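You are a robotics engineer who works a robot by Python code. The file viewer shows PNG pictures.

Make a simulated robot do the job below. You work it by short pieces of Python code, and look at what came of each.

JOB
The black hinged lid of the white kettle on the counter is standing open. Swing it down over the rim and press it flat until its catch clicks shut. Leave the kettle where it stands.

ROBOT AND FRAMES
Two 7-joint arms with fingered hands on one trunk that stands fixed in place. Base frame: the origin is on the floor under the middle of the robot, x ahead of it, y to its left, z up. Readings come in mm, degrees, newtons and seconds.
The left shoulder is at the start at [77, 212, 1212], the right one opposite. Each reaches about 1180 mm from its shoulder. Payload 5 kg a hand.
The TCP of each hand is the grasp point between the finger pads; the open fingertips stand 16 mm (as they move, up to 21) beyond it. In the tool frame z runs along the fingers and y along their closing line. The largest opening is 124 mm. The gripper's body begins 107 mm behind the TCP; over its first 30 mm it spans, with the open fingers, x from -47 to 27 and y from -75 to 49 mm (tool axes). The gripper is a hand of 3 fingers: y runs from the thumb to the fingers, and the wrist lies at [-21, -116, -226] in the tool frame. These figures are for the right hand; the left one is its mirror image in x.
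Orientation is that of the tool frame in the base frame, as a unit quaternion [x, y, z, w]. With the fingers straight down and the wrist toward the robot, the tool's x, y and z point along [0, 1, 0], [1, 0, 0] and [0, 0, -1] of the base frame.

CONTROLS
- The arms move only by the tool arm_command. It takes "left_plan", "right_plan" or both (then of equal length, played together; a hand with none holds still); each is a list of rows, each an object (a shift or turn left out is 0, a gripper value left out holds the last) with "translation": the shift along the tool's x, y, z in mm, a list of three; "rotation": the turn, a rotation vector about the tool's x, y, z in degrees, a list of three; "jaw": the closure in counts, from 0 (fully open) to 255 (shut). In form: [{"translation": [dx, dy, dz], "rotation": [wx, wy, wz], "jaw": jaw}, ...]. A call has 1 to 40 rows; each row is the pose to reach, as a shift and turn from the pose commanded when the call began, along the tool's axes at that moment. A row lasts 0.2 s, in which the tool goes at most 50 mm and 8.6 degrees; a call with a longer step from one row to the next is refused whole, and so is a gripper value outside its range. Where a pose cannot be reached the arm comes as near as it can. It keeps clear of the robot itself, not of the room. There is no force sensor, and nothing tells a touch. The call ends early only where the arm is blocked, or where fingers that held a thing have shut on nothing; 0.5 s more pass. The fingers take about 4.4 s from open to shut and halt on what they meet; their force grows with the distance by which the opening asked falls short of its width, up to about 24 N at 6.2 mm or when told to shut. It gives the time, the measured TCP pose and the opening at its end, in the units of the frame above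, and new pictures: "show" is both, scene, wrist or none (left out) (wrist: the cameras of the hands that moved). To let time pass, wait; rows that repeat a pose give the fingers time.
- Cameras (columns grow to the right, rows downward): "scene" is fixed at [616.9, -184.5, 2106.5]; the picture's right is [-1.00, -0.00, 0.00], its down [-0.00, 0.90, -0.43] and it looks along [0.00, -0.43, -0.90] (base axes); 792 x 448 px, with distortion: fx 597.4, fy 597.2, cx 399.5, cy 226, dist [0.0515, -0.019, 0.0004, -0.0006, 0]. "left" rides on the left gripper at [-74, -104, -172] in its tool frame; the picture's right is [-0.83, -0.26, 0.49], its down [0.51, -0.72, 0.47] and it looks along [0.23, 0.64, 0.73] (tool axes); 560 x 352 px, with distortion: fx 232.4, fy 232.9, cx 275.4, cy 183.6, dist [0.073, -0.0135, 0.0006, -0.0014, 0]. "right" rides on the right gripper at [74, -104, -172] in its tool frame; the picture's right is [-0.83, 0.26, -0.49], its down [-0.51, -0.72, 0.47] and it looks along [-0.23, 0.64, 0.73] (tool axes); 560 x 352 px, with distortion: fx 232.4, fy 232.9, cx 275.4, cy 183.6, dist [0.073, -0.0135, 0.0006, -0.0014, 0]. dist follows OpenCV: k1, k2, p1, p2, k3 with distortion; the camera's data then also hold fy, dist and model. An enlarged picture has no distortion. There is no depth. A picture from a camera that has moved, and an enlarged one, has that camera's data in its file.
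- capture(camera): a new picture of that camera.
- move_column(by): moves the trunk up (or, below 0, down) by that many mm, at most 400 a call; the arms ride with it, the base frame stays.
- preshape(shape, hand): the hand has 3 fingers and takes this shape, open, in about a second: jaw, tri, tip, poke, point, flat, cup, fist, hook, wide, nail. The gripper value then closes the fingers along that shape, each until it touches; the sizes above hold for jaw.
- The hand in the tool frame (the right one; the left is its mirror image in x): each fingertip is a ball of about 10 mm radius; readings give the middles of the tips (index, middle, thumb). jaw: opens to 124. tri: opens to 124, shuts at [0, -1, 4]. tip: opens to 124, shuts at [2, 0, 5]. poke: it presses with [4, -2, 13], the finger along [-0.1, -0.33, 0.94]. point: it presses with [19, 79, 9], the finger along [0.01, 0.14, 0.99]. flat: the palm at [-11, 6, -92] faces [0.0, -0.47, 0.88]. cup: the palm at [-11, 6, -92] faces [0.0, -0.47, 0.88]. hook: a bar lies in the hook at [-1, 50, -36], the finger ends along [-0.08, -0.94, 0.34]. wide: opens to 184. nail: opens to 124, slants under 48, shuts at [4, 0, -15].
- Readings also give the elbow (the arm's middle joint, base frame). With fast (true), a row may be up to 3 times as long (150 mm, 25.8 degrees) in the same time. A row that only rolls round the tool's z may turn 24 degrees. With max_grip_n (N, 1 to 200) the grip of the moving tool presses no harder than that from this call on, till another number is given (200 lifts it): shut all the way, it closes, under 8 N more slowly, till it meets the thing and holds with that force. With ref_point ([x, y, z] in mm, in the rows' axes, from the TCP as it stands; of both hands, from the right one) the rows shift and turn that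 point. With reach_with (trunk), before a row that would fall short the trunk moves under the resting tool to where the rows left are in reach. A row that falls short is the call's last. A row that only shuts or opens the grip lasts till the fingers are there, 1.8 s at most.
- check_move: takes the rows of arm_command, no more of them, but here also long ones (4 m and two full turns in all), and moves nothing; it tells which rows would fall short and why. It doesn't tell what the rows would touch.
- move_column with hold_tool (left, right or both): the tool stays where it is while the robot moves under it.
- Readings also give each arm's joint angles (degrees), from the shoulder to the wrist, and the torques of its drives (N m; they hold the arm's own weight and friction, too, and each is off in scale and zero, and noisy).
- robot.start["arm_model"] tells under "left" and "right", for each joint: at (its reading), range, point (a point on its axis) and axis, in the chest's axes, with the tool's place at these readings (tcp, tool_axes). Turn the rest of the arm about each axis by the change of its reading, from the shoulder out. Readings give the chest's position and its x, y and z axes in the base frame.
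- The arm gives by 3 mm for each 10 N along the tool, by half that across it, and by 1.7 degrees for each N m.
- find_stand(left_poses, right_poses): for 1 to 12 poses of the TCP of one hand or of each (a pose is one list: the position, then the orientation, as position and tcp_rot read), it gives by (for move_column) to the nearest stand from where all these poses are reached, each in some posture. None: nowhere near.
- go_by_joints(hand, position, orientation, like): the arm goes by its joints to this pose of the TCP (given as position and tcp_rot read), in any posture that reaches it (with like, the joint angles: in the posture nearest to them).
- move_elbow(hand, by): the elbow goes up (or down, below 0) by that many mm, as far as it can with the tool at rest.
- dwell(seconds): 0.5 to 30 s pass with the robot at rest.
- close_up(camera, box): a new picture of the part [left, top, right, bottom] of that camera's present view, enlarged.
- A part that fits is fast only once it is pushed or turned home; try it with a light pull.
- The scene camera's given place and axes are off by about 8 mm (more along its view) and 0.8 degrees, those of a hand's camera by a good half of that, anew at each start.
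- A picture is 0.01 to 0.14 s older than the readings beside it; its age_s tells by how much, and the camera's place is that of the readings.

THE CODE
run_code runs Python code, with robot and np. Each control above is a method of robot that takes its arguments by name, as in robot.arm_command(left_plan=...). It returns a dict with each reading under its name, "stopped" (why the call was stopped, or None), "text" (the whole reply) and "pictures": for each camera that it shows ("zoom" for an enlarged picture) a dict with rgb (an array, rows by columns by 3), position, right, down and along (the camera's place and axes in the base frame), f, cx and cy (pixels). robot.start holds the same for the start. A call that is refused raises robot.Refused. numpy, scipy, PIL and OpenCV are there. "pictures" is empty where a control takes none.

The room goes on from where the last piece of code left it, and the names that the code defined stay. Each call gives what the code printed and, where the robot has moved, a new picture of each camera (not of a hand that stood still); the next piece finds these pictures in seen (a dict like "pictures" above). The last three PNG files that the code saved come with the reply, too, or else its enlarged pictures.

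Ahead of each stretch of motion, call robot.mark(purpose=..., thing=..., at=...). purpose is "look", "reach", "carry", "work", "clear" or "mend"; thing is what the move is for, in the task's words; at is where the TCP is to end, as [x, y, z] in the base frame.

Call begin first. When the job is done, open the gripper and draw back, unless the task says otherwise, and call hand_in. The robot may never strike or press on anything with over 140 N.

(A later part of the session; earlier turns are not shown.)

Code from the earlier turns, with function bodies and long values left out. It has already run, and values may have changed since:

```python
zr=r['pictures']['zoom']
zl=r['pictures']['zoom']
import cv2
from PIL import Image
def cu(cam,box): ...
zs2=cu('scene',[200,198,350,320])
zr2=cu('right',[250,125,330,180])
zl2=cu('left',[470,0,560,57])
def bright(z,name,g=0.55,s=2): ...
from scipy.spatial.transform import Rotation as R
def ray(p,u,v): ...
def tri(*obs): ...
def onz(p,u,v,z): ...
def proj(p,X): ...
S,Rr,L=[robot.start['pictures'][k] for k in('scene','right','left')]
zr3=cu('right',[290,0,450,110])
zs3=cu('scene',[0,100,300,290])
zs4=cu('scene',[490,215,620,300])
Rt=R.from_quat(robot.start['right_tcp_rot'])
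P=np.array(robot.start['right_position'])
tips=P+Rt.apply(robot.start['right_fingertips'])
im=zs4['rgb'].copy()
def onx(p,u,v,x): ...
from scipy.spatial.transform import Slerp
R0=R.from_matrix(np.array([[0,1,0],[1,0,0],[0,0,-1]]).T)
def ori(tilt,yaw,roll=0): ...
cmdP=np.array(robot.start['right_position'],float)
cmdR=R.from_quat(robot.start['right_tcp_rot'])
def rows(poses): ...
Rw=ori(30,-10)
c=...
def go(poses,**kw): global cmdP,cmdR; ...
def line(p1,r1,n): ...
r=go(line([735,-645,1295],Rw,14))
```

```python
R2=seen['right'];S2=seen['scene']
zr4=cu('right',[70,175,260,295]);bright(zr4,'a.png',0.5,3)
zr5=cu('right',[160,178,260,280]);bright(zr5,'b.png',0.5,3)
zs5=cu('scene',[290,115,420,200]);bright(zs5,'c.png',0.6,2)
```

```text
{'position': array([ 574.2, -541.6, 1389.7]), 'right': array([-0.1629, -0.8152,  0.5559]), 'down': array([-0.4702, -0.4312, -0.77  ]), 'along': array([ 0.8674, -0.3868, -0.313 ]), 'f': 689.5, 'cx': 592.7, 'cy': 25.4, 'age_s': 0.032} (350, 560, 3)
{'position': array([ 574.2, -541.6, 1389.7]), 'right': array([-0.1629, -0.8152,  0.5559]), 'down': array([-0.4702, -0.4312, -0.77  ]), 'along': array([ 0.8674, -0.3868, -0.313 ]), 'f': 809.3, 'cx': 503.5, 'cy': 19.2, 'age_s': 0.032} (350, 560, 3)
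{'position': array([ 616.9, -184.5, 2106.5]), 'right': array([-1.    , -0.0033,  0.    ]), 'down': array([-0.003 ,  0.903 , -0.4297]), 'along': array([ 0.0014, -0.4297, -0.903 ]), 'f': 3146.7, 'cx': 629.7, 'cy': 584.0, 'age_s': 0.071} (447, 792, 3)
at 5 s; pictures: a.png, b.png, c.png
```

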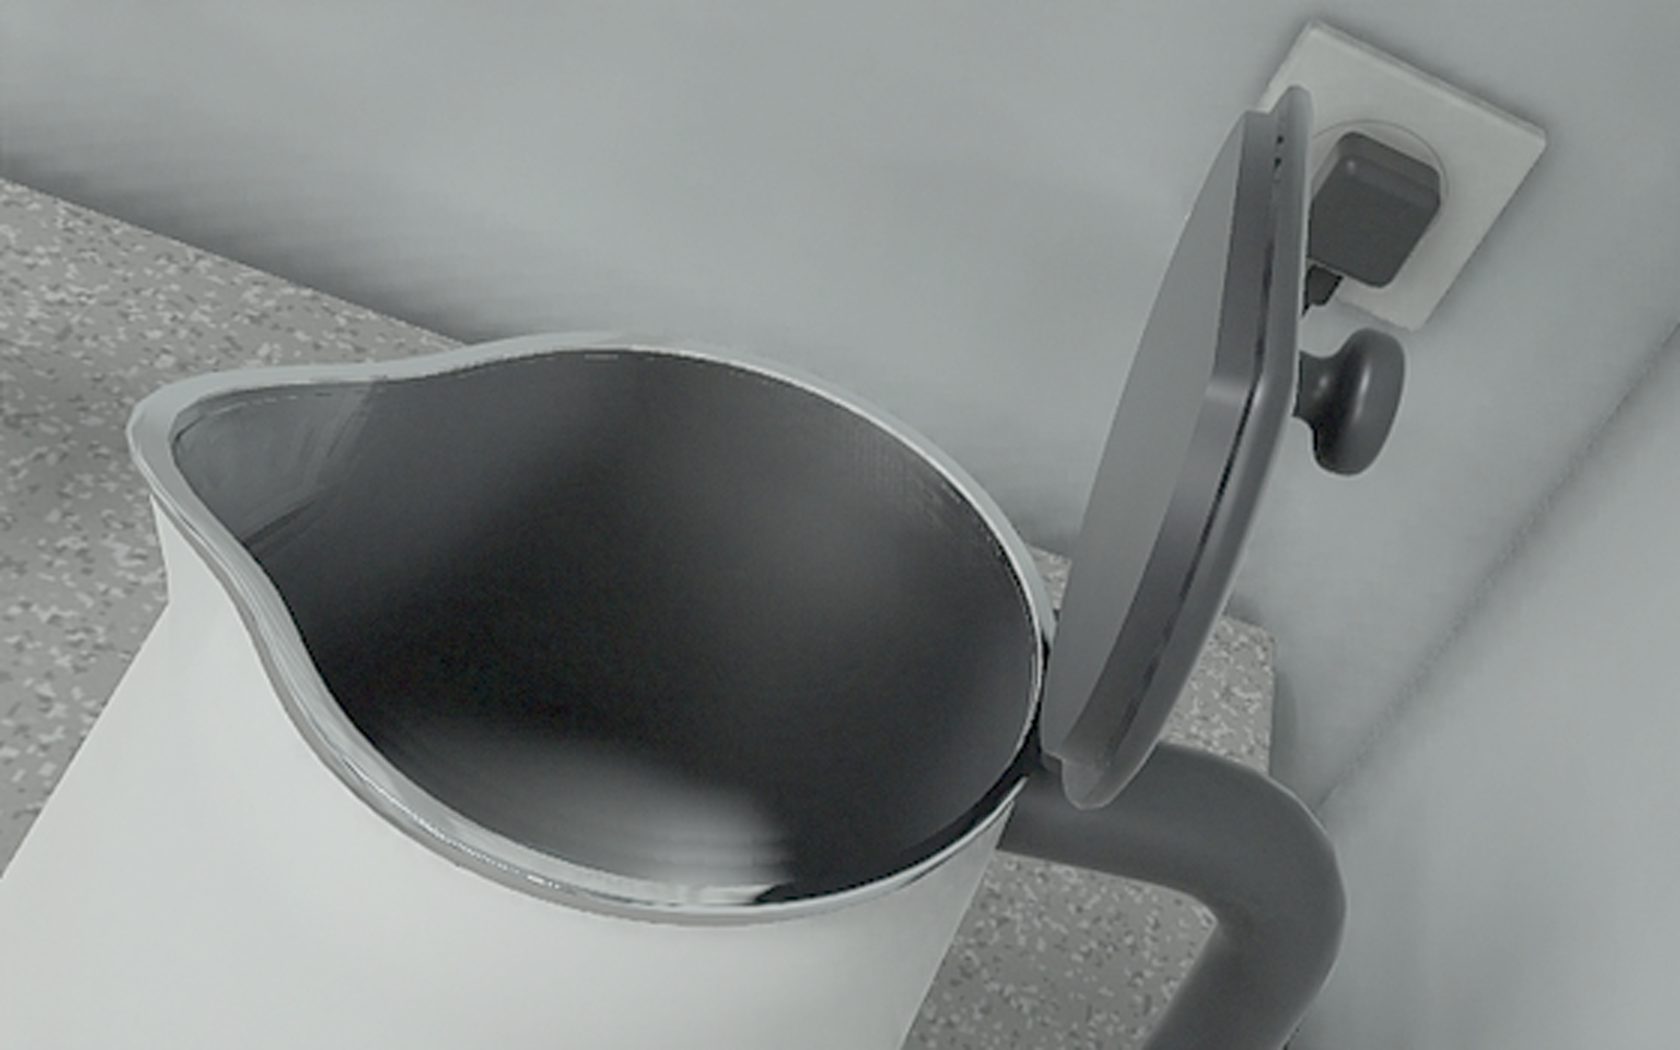

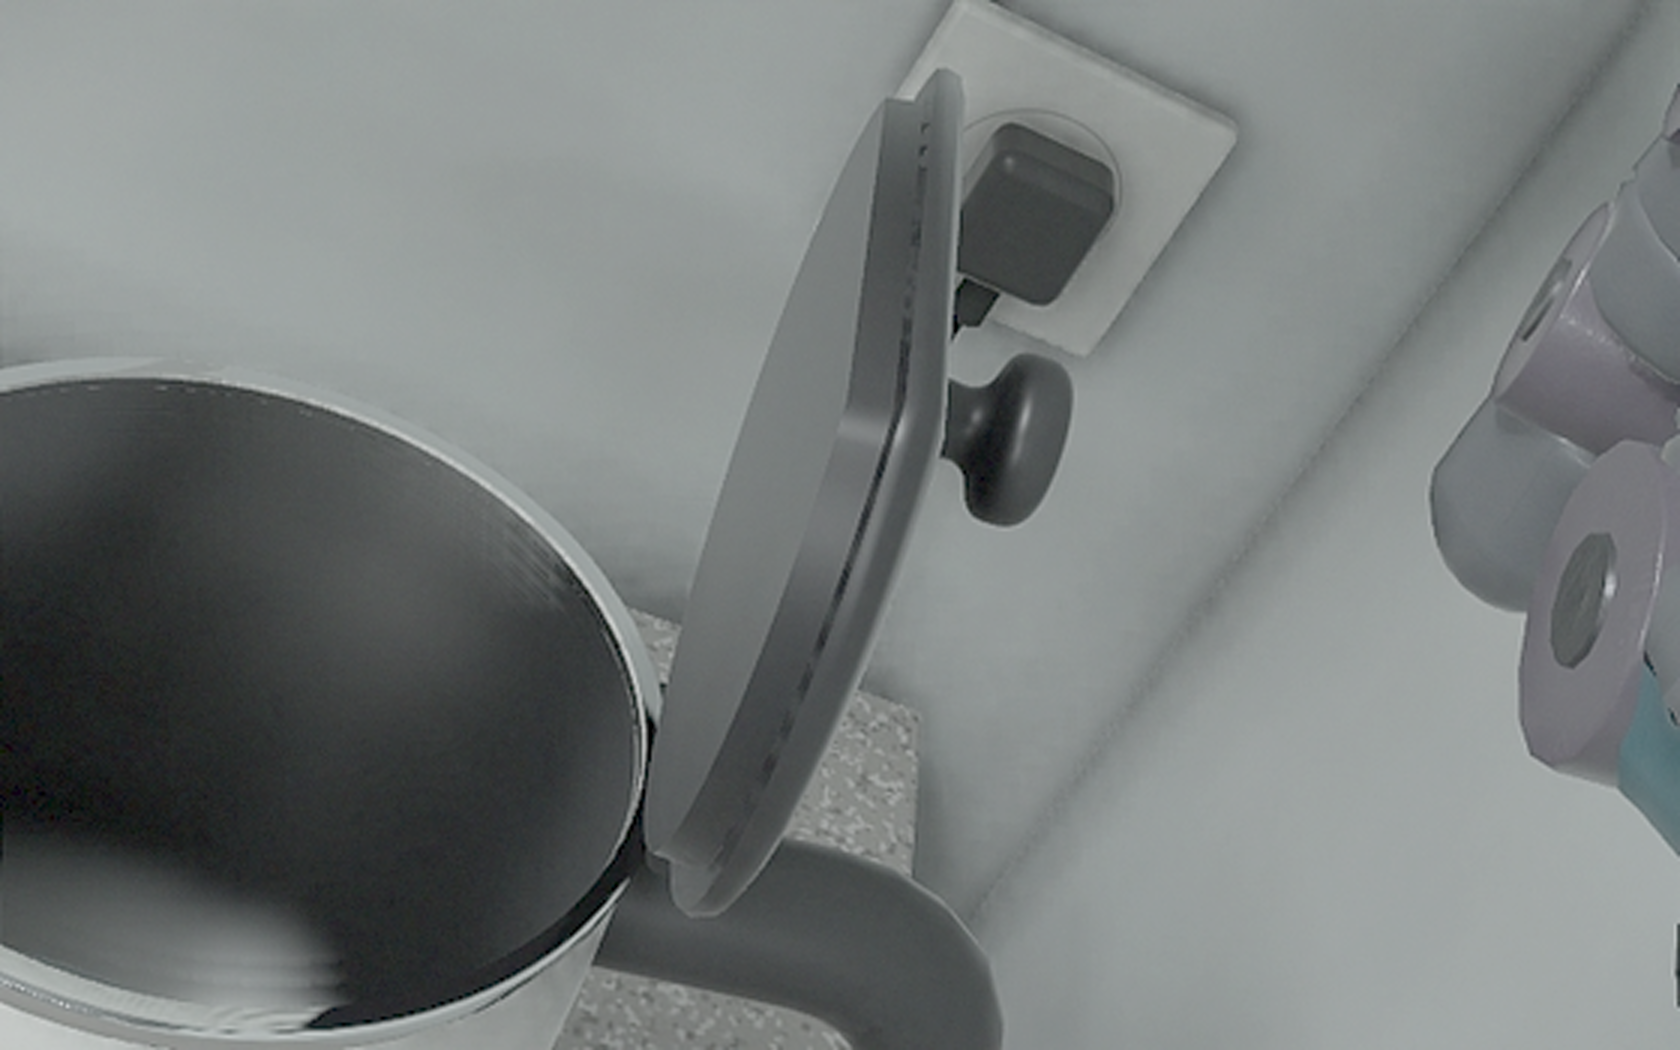

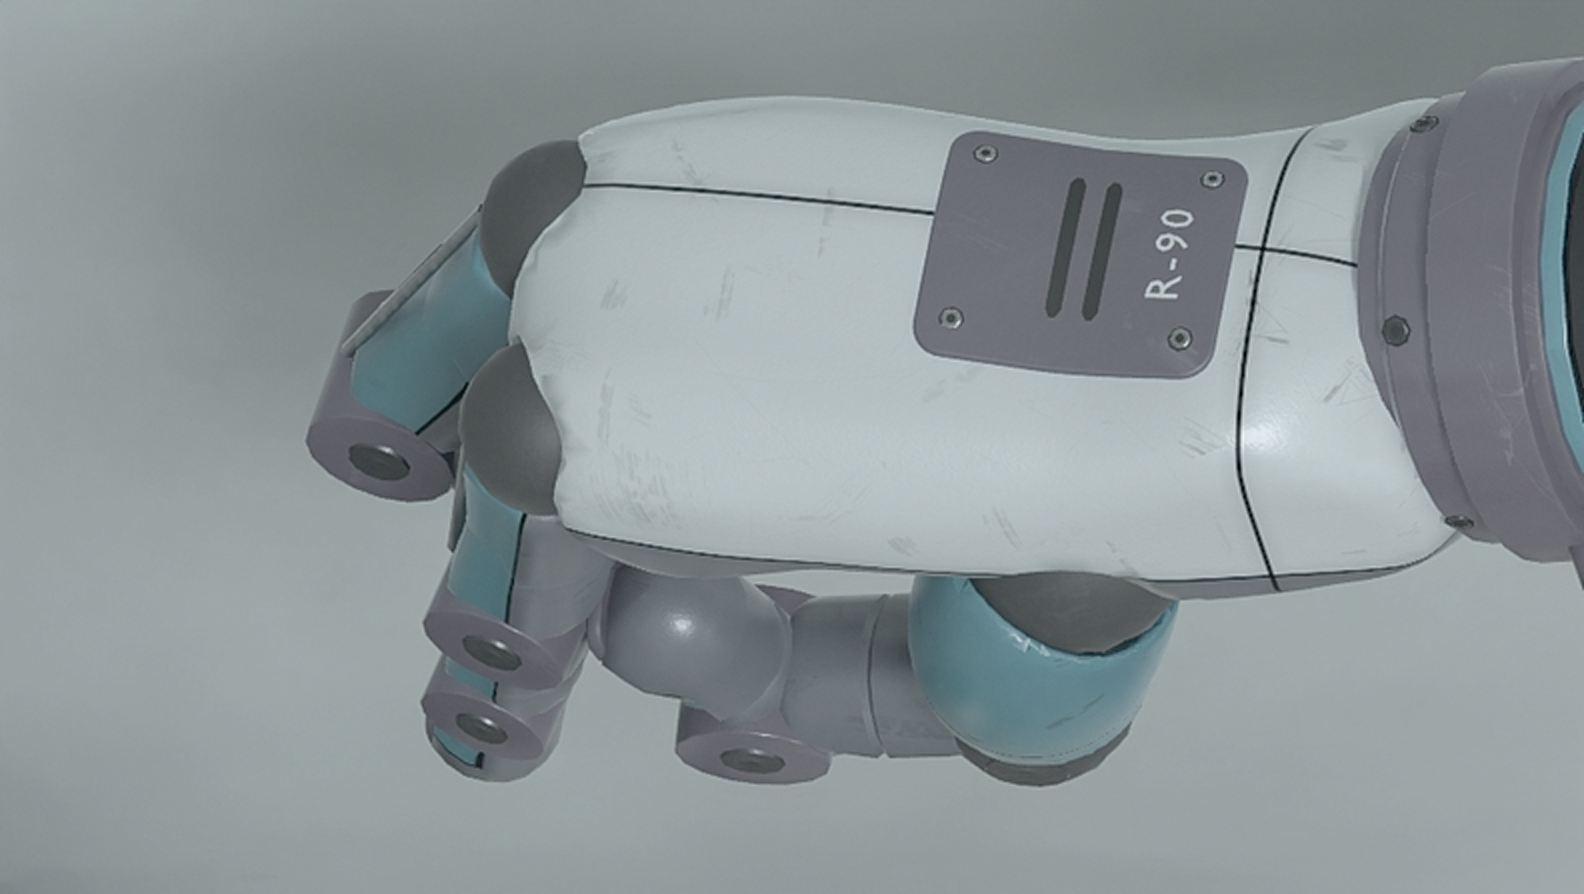

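```python
from scipy.optimize import least_squares
tipW=np.array(r['right_position'])+R.from_quat(r['right_tcp_rot']).apply(r['right_fingertips'][0])
print(tipW,proj(zs5,tipW)*2,proj(zr5,tipW)*3)
def adj(p,e):
    M=np.stack([p['right'],p['down'],p['along']],1)
    q=dict(p);q['position']=p['position']+M@e[:3];M2=M@R.from_rotvec(e[3:],degrees=True).as_matrix()
    q['right'],q['down'],q['along']=M2.T;return q
obs={
'spout':[('s',zs2,745/2,835/2),('r',zr2,447/2,147/2),('l',zl2,142/2,450/2),('r',zr4,134/3,420/3)],
'g1':[('s',zs2,1052/2,680/2),('r',zr2,467/2,563/2),('l',zl2,884/2,686/2),('r',R2,94.5,304)],
'g2':[('s',zs2,1076/2,598/2),('l',zl2,1097/2,595/2),('r',R2,114,312)],
'g3':[('s',zs2,1147/2,825/2),('r',zr,182,230),('l',zl,439,274)],
'cap':[('s',S,174,385),('r',Rr,260.5,90.5),('l',zl,56,129),('r',R2,38,134)],
'shelfT':[('s',zs3,455,66),('r',zr3,420,249),('r',R2,319,76)],
'shelfB':[('s',zs3,464,83),('r',zr3,396,269),('r',R2,309,90)],
'plugF':[('s',zs2,530/2,186/2),('r',zr5,886/3,99/3)],
'plugN':[('s',zs2,868/2,186/2),('r',zr5,847/3,408/3)],
'topF':[('s',zs2,535/2,137/2),('r',zr5,955/3,72/3)],
'topN':[('s',zs2,885/2,137/2),('r',zr5,935/3,415/3)],
'knob':[('s',zs2,737/2,92/2),('r',zr5,1017/3,440/3)]}
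known=[(tipW,'s',zs5,492/2,715/2),(tipW,'r',zr5,1548/3,497/3),(tips[0],'s',zs4,448/2,690/2),(tips[1],'s',zs4,430/2,502/2)]
ci=dict(s=0,r=1,l=2);names=list(obs)
sig=np.array([[5,5,8,.5,.5,.5],[3,3,4,.3,.3,.3],[3,3,4,.3,.3,.3]])
def res(x):
    E=x[:18].reshape(3,6);X=x[18:].reshape(-1,3);out=[(E/sig).ravel()]
    for n,Xn in zip(names,X):
        for c,p,u,v in obs[n]:
            o,d=ray(adj(p,E[ci[c]]),u,v);out.append(np.cross(Xn-o,d)/1.0)
    for Xn,c,p,u,v in known:
        o,d=ray(adj(p,E[ci[c]]),u,v);out.append(np.cross(Xn-o,d)/1.2)
    return np.concatenate(out)
x0=np.concatenate([np.zeros(18)]+[tri(*[o[1:] for o in obs[n]])[0] for n in names])
sol=least_squares(res,x0);E=sol.x[:18].reshape(3,6);PX=dict(zip(names,sol.x[18:].reshape(-1,3)))
print(E.round(2),np.abs(sol.fun[18:]).max(),sol.fun[18:].std())
for n in names:print(n,PX[n].round(1))
as2=adj(zs2,E[0]);ar4=adj(zr4,E[1]);ar5=adj(zr5,E[1])
# rim circle (outer edge)
ps=[(1024,490),(1015,425),(975,358),(700,308),(600,378),(545,460),(528,540)]
pr=[(600,331),(760,359),(900,424),(1000,512),(1050,600),(900,885),(800,915),(700,920),(600,908),(500,875)]
def rr(x):
    return [np.hypot(*(onz2(p,u/s,v/s,x[2])[:2]-x[:2]))-x[3] for p,pts,s in((as2,ps,2),(ar4,pr,3)) for u,v in pts]
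def onz2(p,u,v,z):
    o,d=ray(p,u,v);return o+d*(z-o[2])/d[2]
s2=least_squares(rr,[840,-565,1130,58]);print('rim',s2.x,s2.fun.round(1))
print('lid low',[onx(ar5,700/3,915/3,x) for x in(800,810,820)])
```

```text
[ 740.01883711 -640.17280408 1290.26629866] [[439.09487255 755.8325512 ]] [[1488.503105    525.90788956]]
[[-1.96 -1.53 -4.29 -0.44 -0.31 -0.21]
 [-3.74  1.42 -1.39 -0.11 -0.18  0.02]
 [ 1.05  0.3   2.58 -0.1  -0.06 -0.14]] 2.301331729867684 0.4531195275399945
spout [ 847.8 -480.6 1124.3]
g1 [ 786.8 -536.6 1073.1]
g2 [ 782.4 -558.8 1072.6]
g3 [ 775.4 -532.2  963.8]
cap [ 984.2 -358.6 1128.8]
shelfT [ 908.2 -647.1 1430.3]
shelfB [ 909.9 -647.5 1410.1]
plugF [ 888.5 -602.2 1221.4]
plugN [ 812.2 -602.1 1222.5]
topF [ 885.6 -608.6 1231.8]
topN [ 808.  -610.5 1229.3]
knob [ 848.9 -634.7 1203.1]
rim [ 847.14173935 -560.58722047 1124.28412174   59.75597928] [-0.9  0.1  0.4 -0.3 -0.8 -0.1  0.4  0.4 -0.2 -0.2  0.2  0.4  0.1  0.3
  0.1  0.1 -0.2]
lid low [array([ 800. , -618.2, 1154.1]), array([ 810. , -621.7, 1143.9]), array([ 820. , -625.3, 1133.6])]
at 5 s; pictures: none, as the robot has not moved
```

```python
ls=[(510,220),(540,250),(600,272),(700,288),(800,293),(900,282),(950,262),(968,238),(940,212),(868,186),(530,186)]
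lr=[(886,99),(850,155),(800,272),(750,400),(700,562),(670,700),(647,810),(672,830),(720,740),(770,620),(810,510),(847,408)]
def lidframe(a,yaw=0):
    a=np.radians(a);return np.array([0,np.cos(a),np.sin(a)]),np.array([0,-np.sin(a),np.cos(a)])
th=np.linspace(0,2*np.pi,2000)
def circ(c,a,rad):
    e,n=lidframe(a);return c+rad*(np.outer(np.cos(th),[1,0,0])+np.outer(np.sin(th),e))
def rl(x):
    C=circ(x[:3],x[3],x[4]);out=[]
    for p,pts,s in((as2,ls,2),(ar5,lr,3)):
        for u,v in pts:
            o,d=ray(p,u/s,v/s);out.append(np.linalg.norm(np.cross(C-o,d),axis=1).min())
    return out
s3=least_squares(rl,[847,-610,1180,80,54]);print(s3.x,s3.fun.round(1))
c=s3.x[:3];a0=s3.x[3];e,n=lidframe(a0)
for k in('plugF','plugN','topF','topN','knob'):print(k,(PX[k]-c)@e,(PX[k]-c)@n)
for nm,(u,v) in dict(knobtop=(1062,447),stem=(945,420),neck=(970,425)).items():
    X=onx(ar5,u/3,v/3,848.5);print(nm,(X-c)@e,(X-c)@n)
for p,s,f in((ar5,3,'a.png'),(as2,2,'b.png')):
    im=cv2.resize((255*(p['rgb']/255.)**.5).astype(np.uint8),None,fx=s,fy=s)
    for C,col in((circ(c,a0,s3.x[4]),(255,0,0)),(circ(c+8*n,a0,60),(0,255,0)),(circ(c+12*n,a0,59),(0,255,255)),(circ(s2.x[:3],0,60),(255,255,0))):
        for u,v in proj(p,C[::10])*s: cv2.circle(im,(int(u),int(v)),1,col,-1)
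    Image.fromarray(im).save(f)
```

```text
[ 849.08281515 -606.98497936 1186.45244238   81.91725572   52.1962107 ] [0.4 0.5 0.6 0.1 0.2 0.2 0.6 0.6 0.1 0.1 0.2 0.2 0.1 0.2 0.2 0.1 0.8 0.2
 0.4 0.3 0.3 0.2 0.3]
plugF 35.235302080699746 0.18954313491909244
plugN 36.407385948993976 0.18702942877501855
topF 44.65666058796047 7.987438744159052
topN 41.921283209295005 9.525370495121127
knob 12.554581931255743 29.737507639509168
knobtop 13.665052889320004 35.69092080008564
stem 12.774611124668144 19.201921028608847
neck 13.088613555499855 22.680628040334838
at 5 s; pictures: a.png, b.png
```

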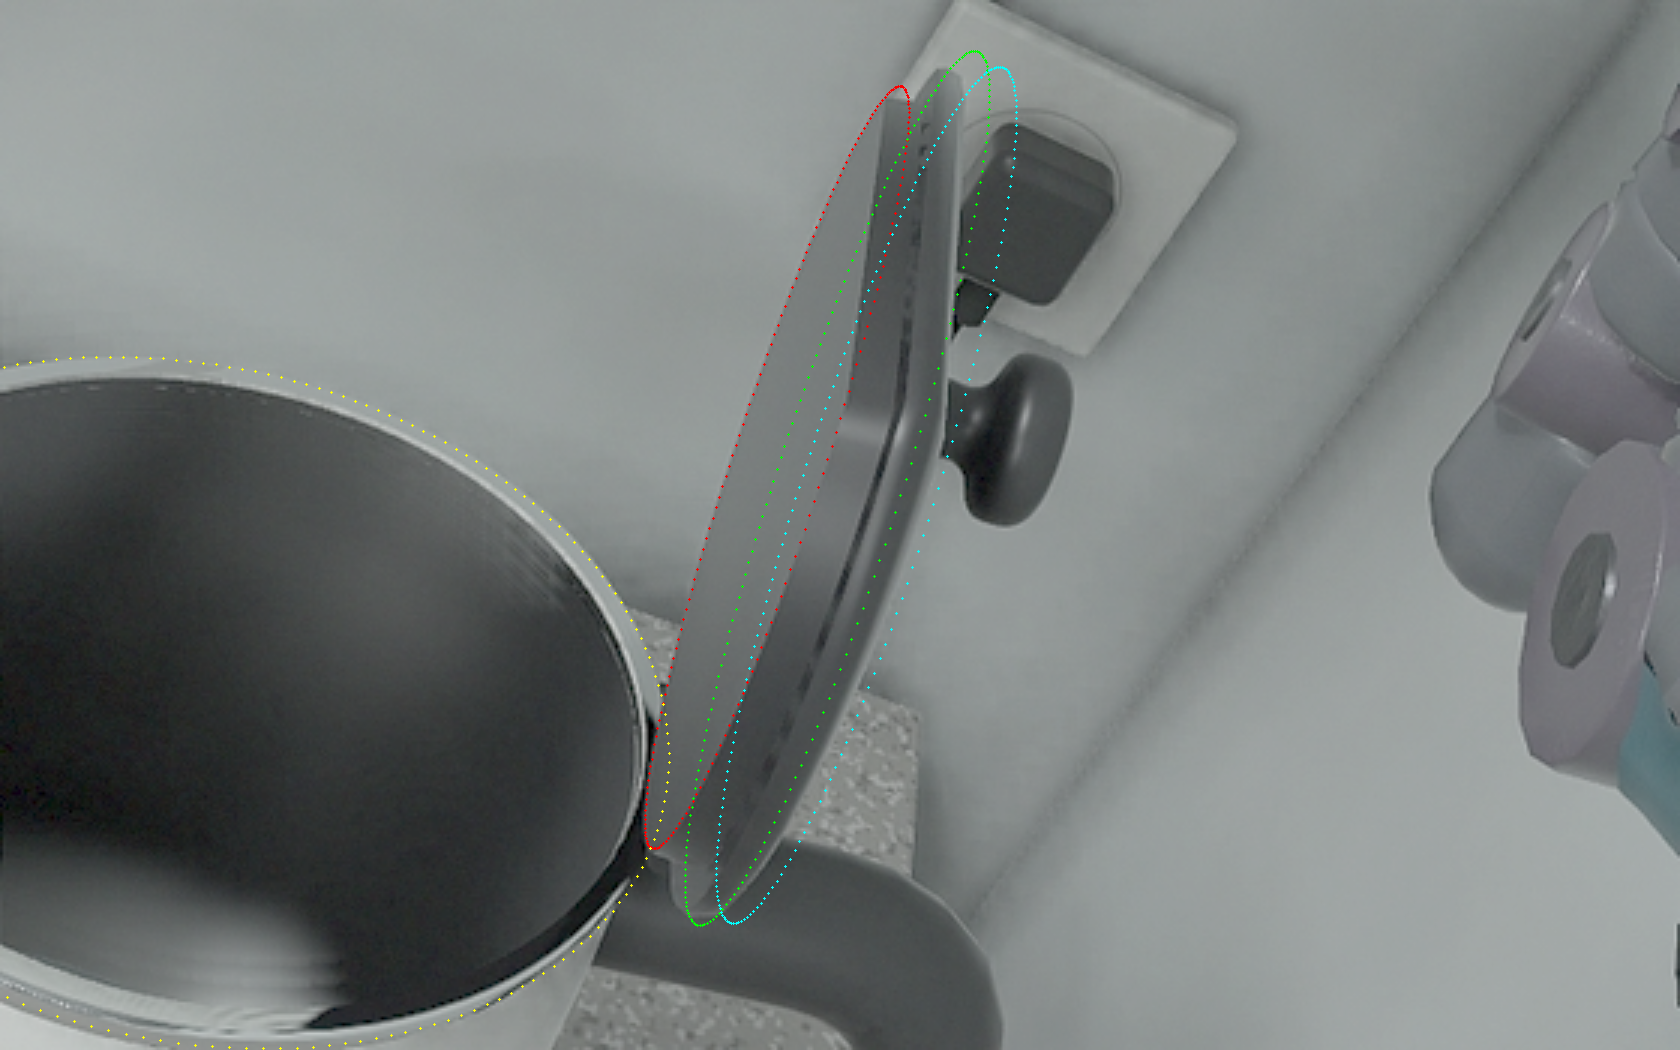

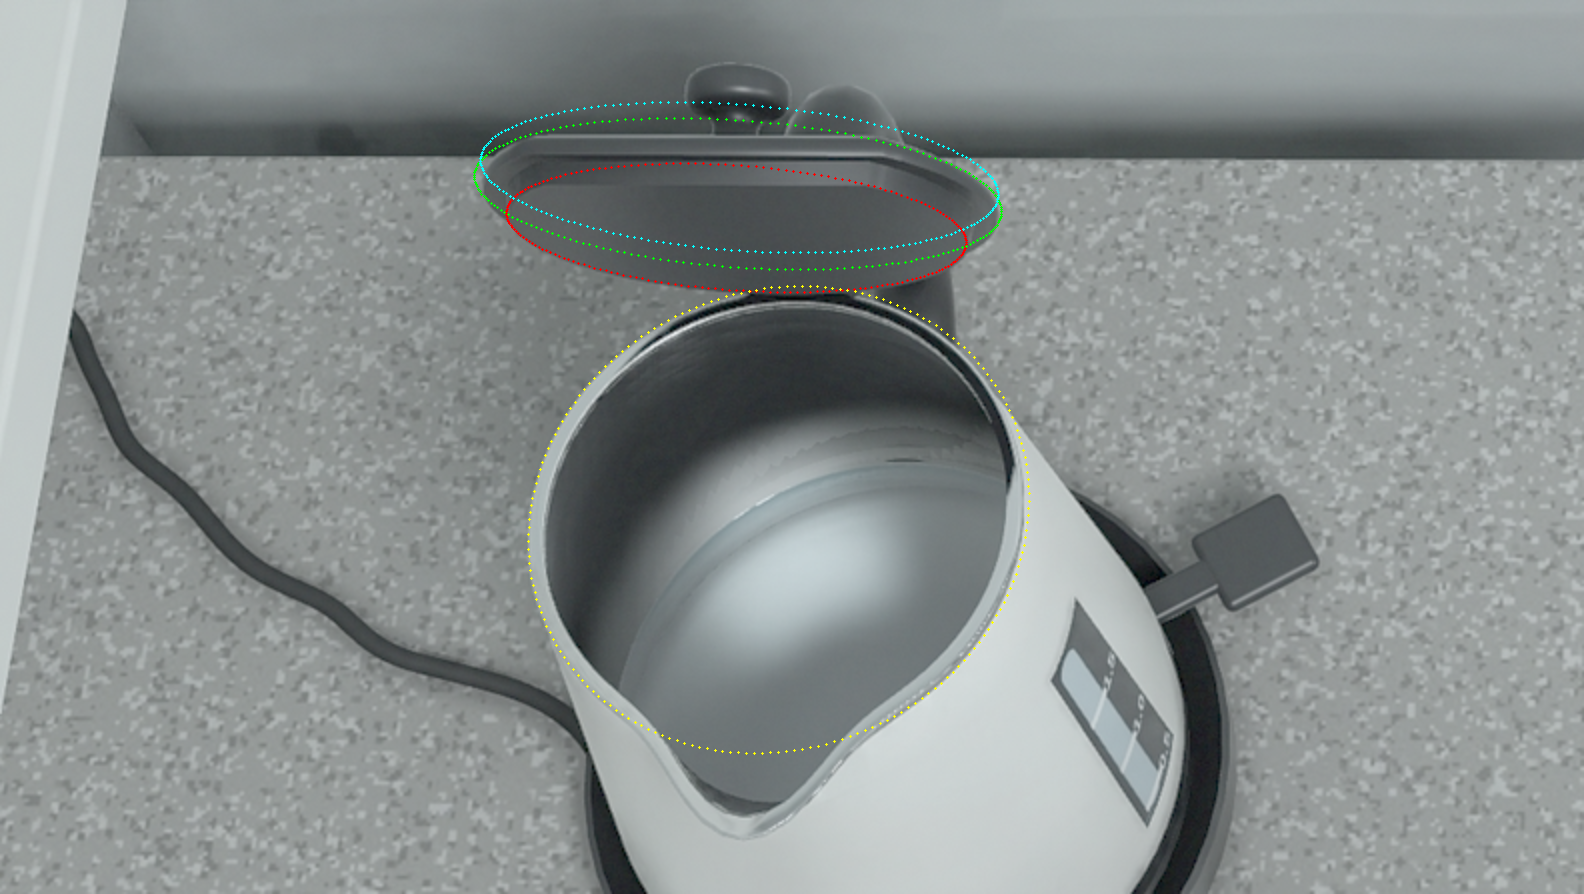

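```python
Rp=ori(22,-10,4)
print(Rp.apply([-0.1,-0.33,0.94]))
tipT=np.array([4.7,2.5,3.8]);H=np.array([821,-622.8,1126.3])
def tcp_at(a,rr_=90,nn=14.5):
    e,n=lidframe(a);return H+rr_*e+nn*n-Rp.apply(tipT)
pre=tcp_at(94)+[0,0,3]
mid=np.array([800,-655,1255.]);sl=Slerp([0,1],R.concatenate([cmdR,Rp]));poses=[]
for i in range(1,8):
    t=i/7;s=t*t*(3-2*t);poses.append(((1-s)**2*cmdP+2*s*(1-s)*mid+s*s*pre,sl(s)))
robot.mark(purpose='reach',thing='kettle lid',at=pre.round(1).tolist())
r=go(poses,show='wrist');Image.fromarray(r['pictures']['right']['rgb']).save('a.png')
if r['stopped'] is None:
    robot.mark(purpose='work',thing='kettle lid',at=tcp_at(0).round(1).tolist())
    r=go([(tcp_at(a)+[0,0,2*a/90],Rp) for a in (89,83,77,70,63,56,49,42,35,28,22,16,11,7,4,2,0)])
    print(cmdP)
    z1=cu('scene',[210,190,400,320]);bright(z1,'b.png',0.6,2)
    z2=cu('right',[170,150,400,330]);bright(z2,'c.png',0.5,3)
```

```text
[ 0.04019036 -0.03789128 -0.99972446]
time: 6.9
left_position: [594.1, -93.6, 1313.1]
left_tcp_rot: [0.706, 0.708, 0.0, 0.001]
left_gripper_width: 123.6
left_shape: jaw
left_fingertips: [[-8.8, 71.7, 4.0], [16.3, 69.7, 4.9], [-0.5, -72.5, 2.3]]
left_joint angles: [149.5, 22.2, -80.0, 109.5, -93.5, 99.1, -93.5]
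left_joint torques: [34.31, 2.03, 15.94, -8.41, -1.06, -0.29, -0.11]
left_elbow: [469.4, 358.9, 1445.1]
right_position: [818.3, -645.9, 1218.0]
right_tcp_rot: [0.756, 0.626, 0.15, 0.122]
right_gripper_width: 0.1
right_shape: poke
right_fingertips: [[4.7, 2.5, 3.8], [-12.0, -4.3, -55.9], [7.6, -3.7, -49.8]]
right_joint angles: [84.5, 66.3, -18.0, 86.8, 58.9, -69.3, 15.6]
right_joint torques: [28.42, 21.25, 15.88, 6.63, -0.05, 1.73, 0.19]
right_elbow: [263.0, -643.7, 1126.4]
right joints allow a turn about the tool's z of: [180.0, -110.0]
trunk travel left (down, up): [-407.0, 156.0]
chest position: [60.1, -0.1, 1222.6]
chest axes: [[0.8728, 0.0, -0.488], [0.0, 1.0, -0.0001], [0.488, 0.0001, 0.8728]]
time: 10.6
left_position: [594.1, -93.7, 1313.0]
left_tcp_rot: [0.706, 0.708, 0.0, 0.001]
left_gripper_width: 123.6
left_shape: jaw
left_fingertips: [[-8.8, 71.7, 4.0], [16.3, 69.7, 4.9], [-0.5, -72.5, 2.3]]
left_joint angles: [149.5, 22.2, -80.0, 109.5, -93.5, 99.1, -93.5]
left_joint torques: [34.15, 1.78, 15.7, -8.2, -1.09, -0.32, -0.08]
left_elbow: [469.4, 358.9, 1445.1]
right_position: [816.6, -536.5, 1142.8]
right_tcp_rot: [0.756, 0.625, 0.149, 0.124]
right_gripper_width: 0.1
right_shape: poke
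right_fingertips: [[4.7, 2.5, 3.8], [-12.0, -4.3, -55.9], [7.6, -3.7, -49.8]]
right_joint angles: [74.9, 65.4, -19.6, 101.0, 50.2, -67.2, 31.3]
right_joint torques: [27.71, 23.84, 17.97, 4.99, -0.65, 1.62, 0.24]
right_elbow: [248.0, -641.9, 1089.2]
right joints allow a turn about the tool's z of: [140.0, -190.0]
trunk travel left (down, up): [-407.0, 156.0]
chest position: [60.1, -0.3, 1222.5]
chest axes: [[0.8727, 0.0, -0.4882], [0.0, 1.0, 0.0001], [0.4882, 0.0, 0.8727]]
[ 816.46988431 -536.94532633 1143.05262547]
{'position': array([ 616.9, -184.5, 2106.5]), 'right': array([-1.    , -0.0033,  0.    ]), 'down': array([-0.003 ,  0.903 , -0.4297]), 'along': array([ 0.0014, -0.4297, -0.903 ]), 'f': 2055.4, 'cx': 719.2, 'cy': 123.8, 'age_s': 0.087} (447, 792, 3)
{'position': array([ 669.9, -446.9, 1267.3]), 'right': array([-0.093 , -0.8642,  0.4944]), 'down': array([-0.5643, -0.3634, -0.7413]), 'along': array([ 0.8203, -0.348 , -0.4539]), 'f': 462.9, 'cx': 261.2, 'cy': 66.6, 'age_s': 0.048} (350, 560, 3)
at 11 s; pictures: scene, right, a.png, b.png, c.png
```

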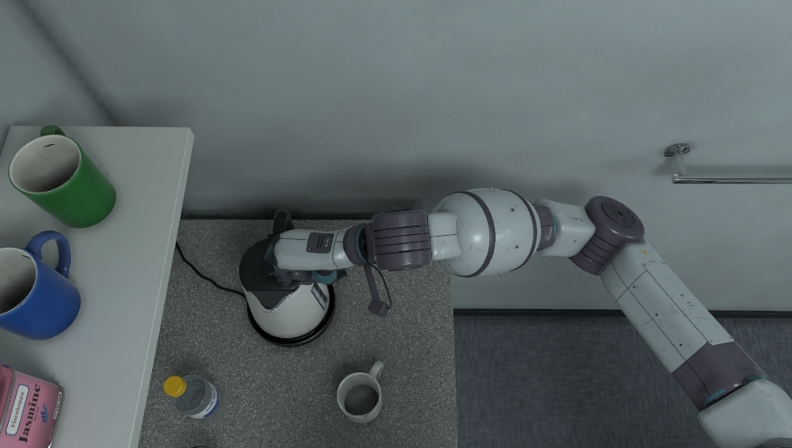

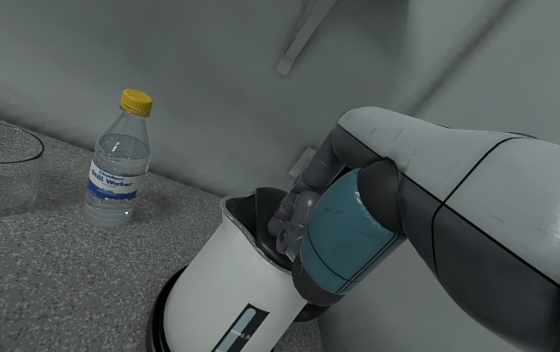

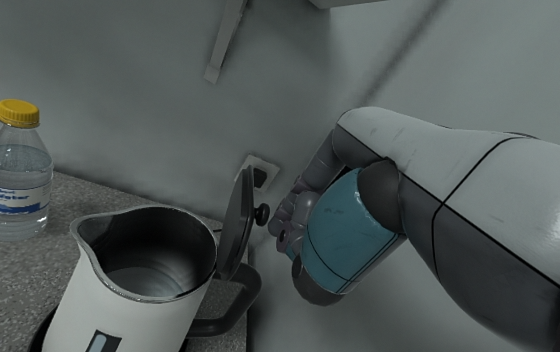

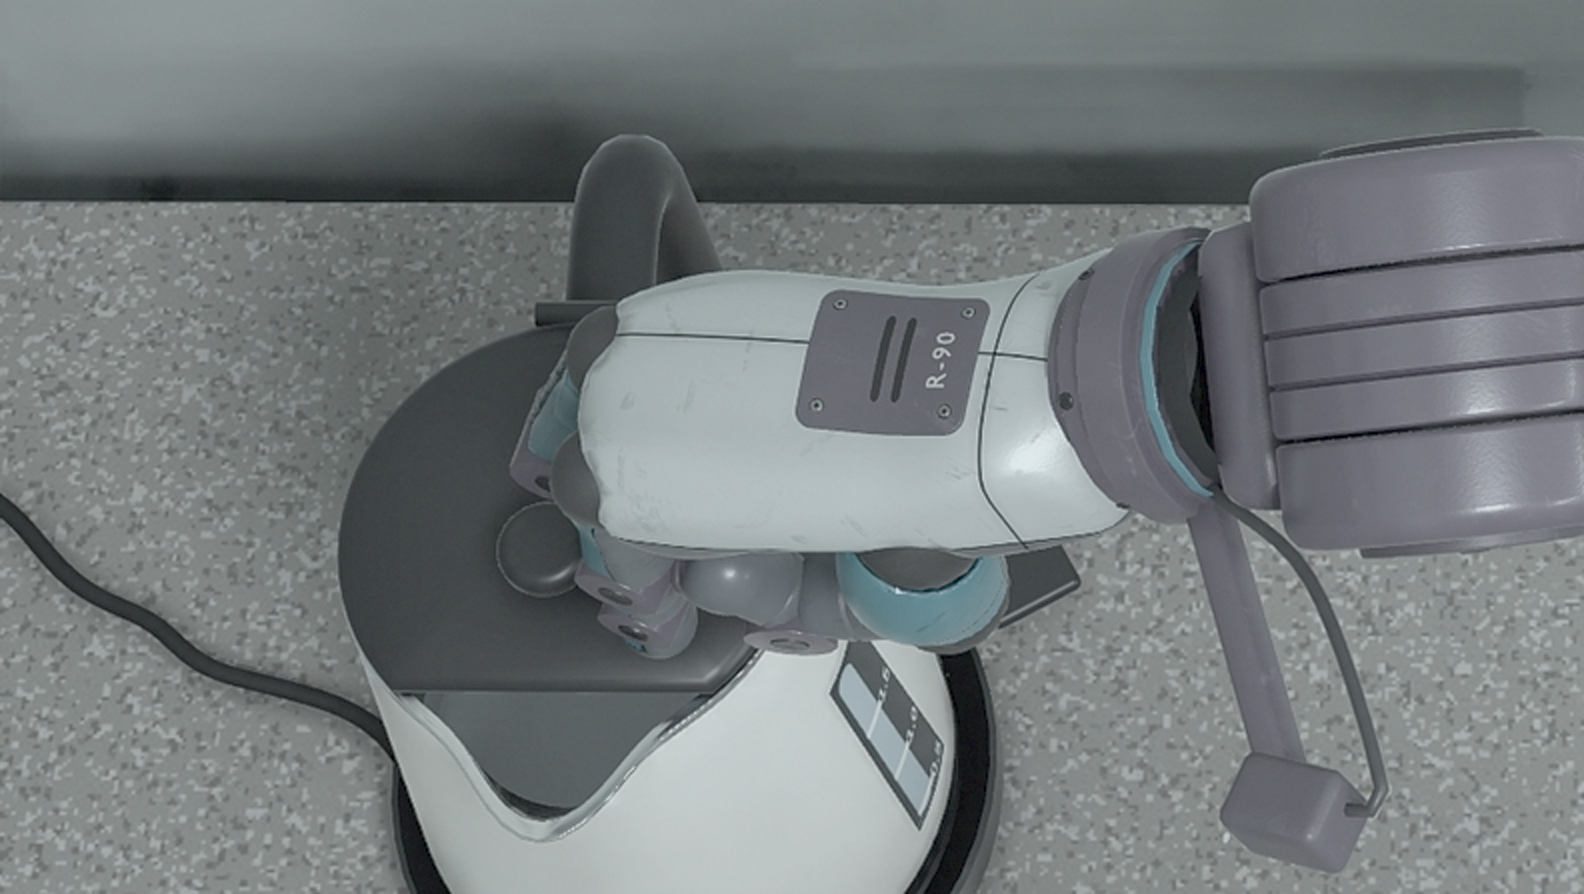

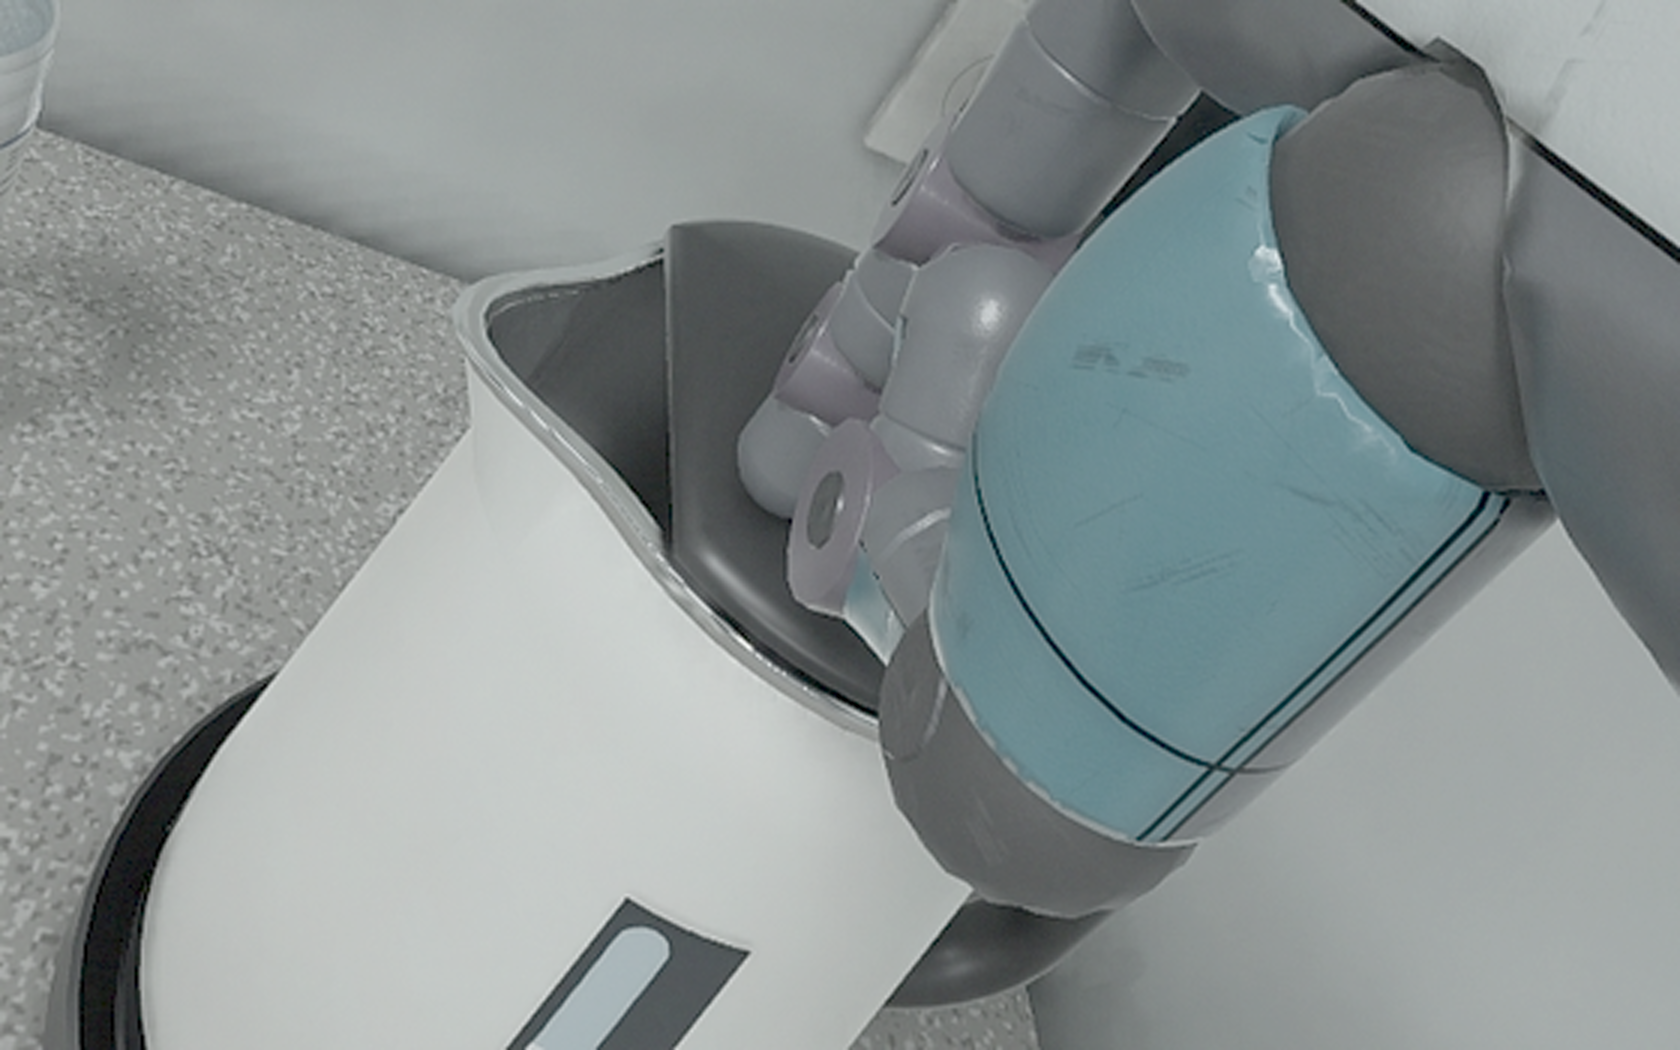

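```python
def go(poses,**kw):
    global cmdP,cmdR
    r=robot.arm_command(right_plan=rows(poses),**kw)
    if r['stopped'] is None: cmdP=np.array(poses[-1][0],float);cmdR=poses[-1][1]
    print(r['stopped'],cmdP.round(1));print('\n'.join(l for l in r['text'].split('\n') if not l.startswith(('left','chest','trunk'))));return r
zA=cu('right',[215,180,315,275]);sA=cu('scene',[230,240,320,312])
tgt=cmdP+[0,0,-6]
robot.mark(purpose='work',thing='kettle lid',at=tgt.round(1).tolist())
r=go([(cmdP+[0,0,-d],Rp) for d in (2,4,6)])
zB=cu('right',[215,180,315,275]);sB=cu('scene',[230,240,320,312])
bright(dict(rgb=np.vstack([zA['rgb'],zB['rgb']])),'a.png',0.5,2)
bright(dict(rgb=np.vstack([sA['rgb'],sB['rgb']])),'b.png',0.5,1.5)
```

```text
{'position': array([ 669.9, -446.9, 1267.3]), 'right': array([-0.093 , -0.8642,  0.4944]), 'down': array([-0.5643, -0.3634, -0.7413]), 'along': array([ 0.8203, -0.348 , -0.4539]), 'f': 867.7, 'cx': 318.2, 'cy': 13.4, 'age_s': 0.048} (350, 560, 3)
{'position': array([ 616.9, -184.5, 2106.5]), 'right': array([-1.    , -0.0033,  0.    ]), 'down': array([-0.003 ,  0.903 , -0.4297]), 'along': array([ 0.0014, -0.4297, -0.903 ]), 'f': 3711.8, 'cx': 1166.4, 'cy': -86.4, 'age_s': 0.087} (447, 792, 3)
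None [ 816.5 -536.9 1137.1]
time: 11.6
right_position: [816.4, -535.1, 1141.1]
right_tcp_rot: [0.755, 0.625, 0.152, 0.127]
right_gripper_width: 0.1
right_shape: poke
right_fingertips: [[4.2, 2.7, 4.7], [-12.0, -4.3, -55.9], [7.6, -3.7, -49.8]]
right_joint angles: [74.2, 65.6, -19.3, 101.3, 50.0, -66.5, 31.6]
right_joint torques: [21.53, 21.92, 12.84, 3.38, 0.0, 0.19, 0.06]
right_elbow: [247.0, -639.8, 1087.4]
right joints allow a turn about the tool's z of: [140.0, -190.0]
{'position': array([ 667.1, -444.3, 1265.1]), 'right': array([-0.098 , -0.8638,  0.4941]), 'down': array([-0.5592, -0.3628, -0.7454]), 'along': array([ 0.8232, -0.3494, -0.4476]), 'f': 867.7, 'cx': 318.2, 'cy': 13.4, 'age_s': 0.05} (350, 560, 3)
{'position': array([ 616.9, -184.5, 2106.5]), 'right': array([-1.    , -0.0033,  0.    ]), 'down': array([-0.003 ,  0.903 , -0.4297]), 'along': array([ 0.0014, -0.4297, -0.903 ]), 'f': 3711.8, 'cx': 1166.4, 'cy': -86.4, 'age_s': 0.088} (447, 792, 3)
at 12 s; pictures: scene, a.png, b.png
```

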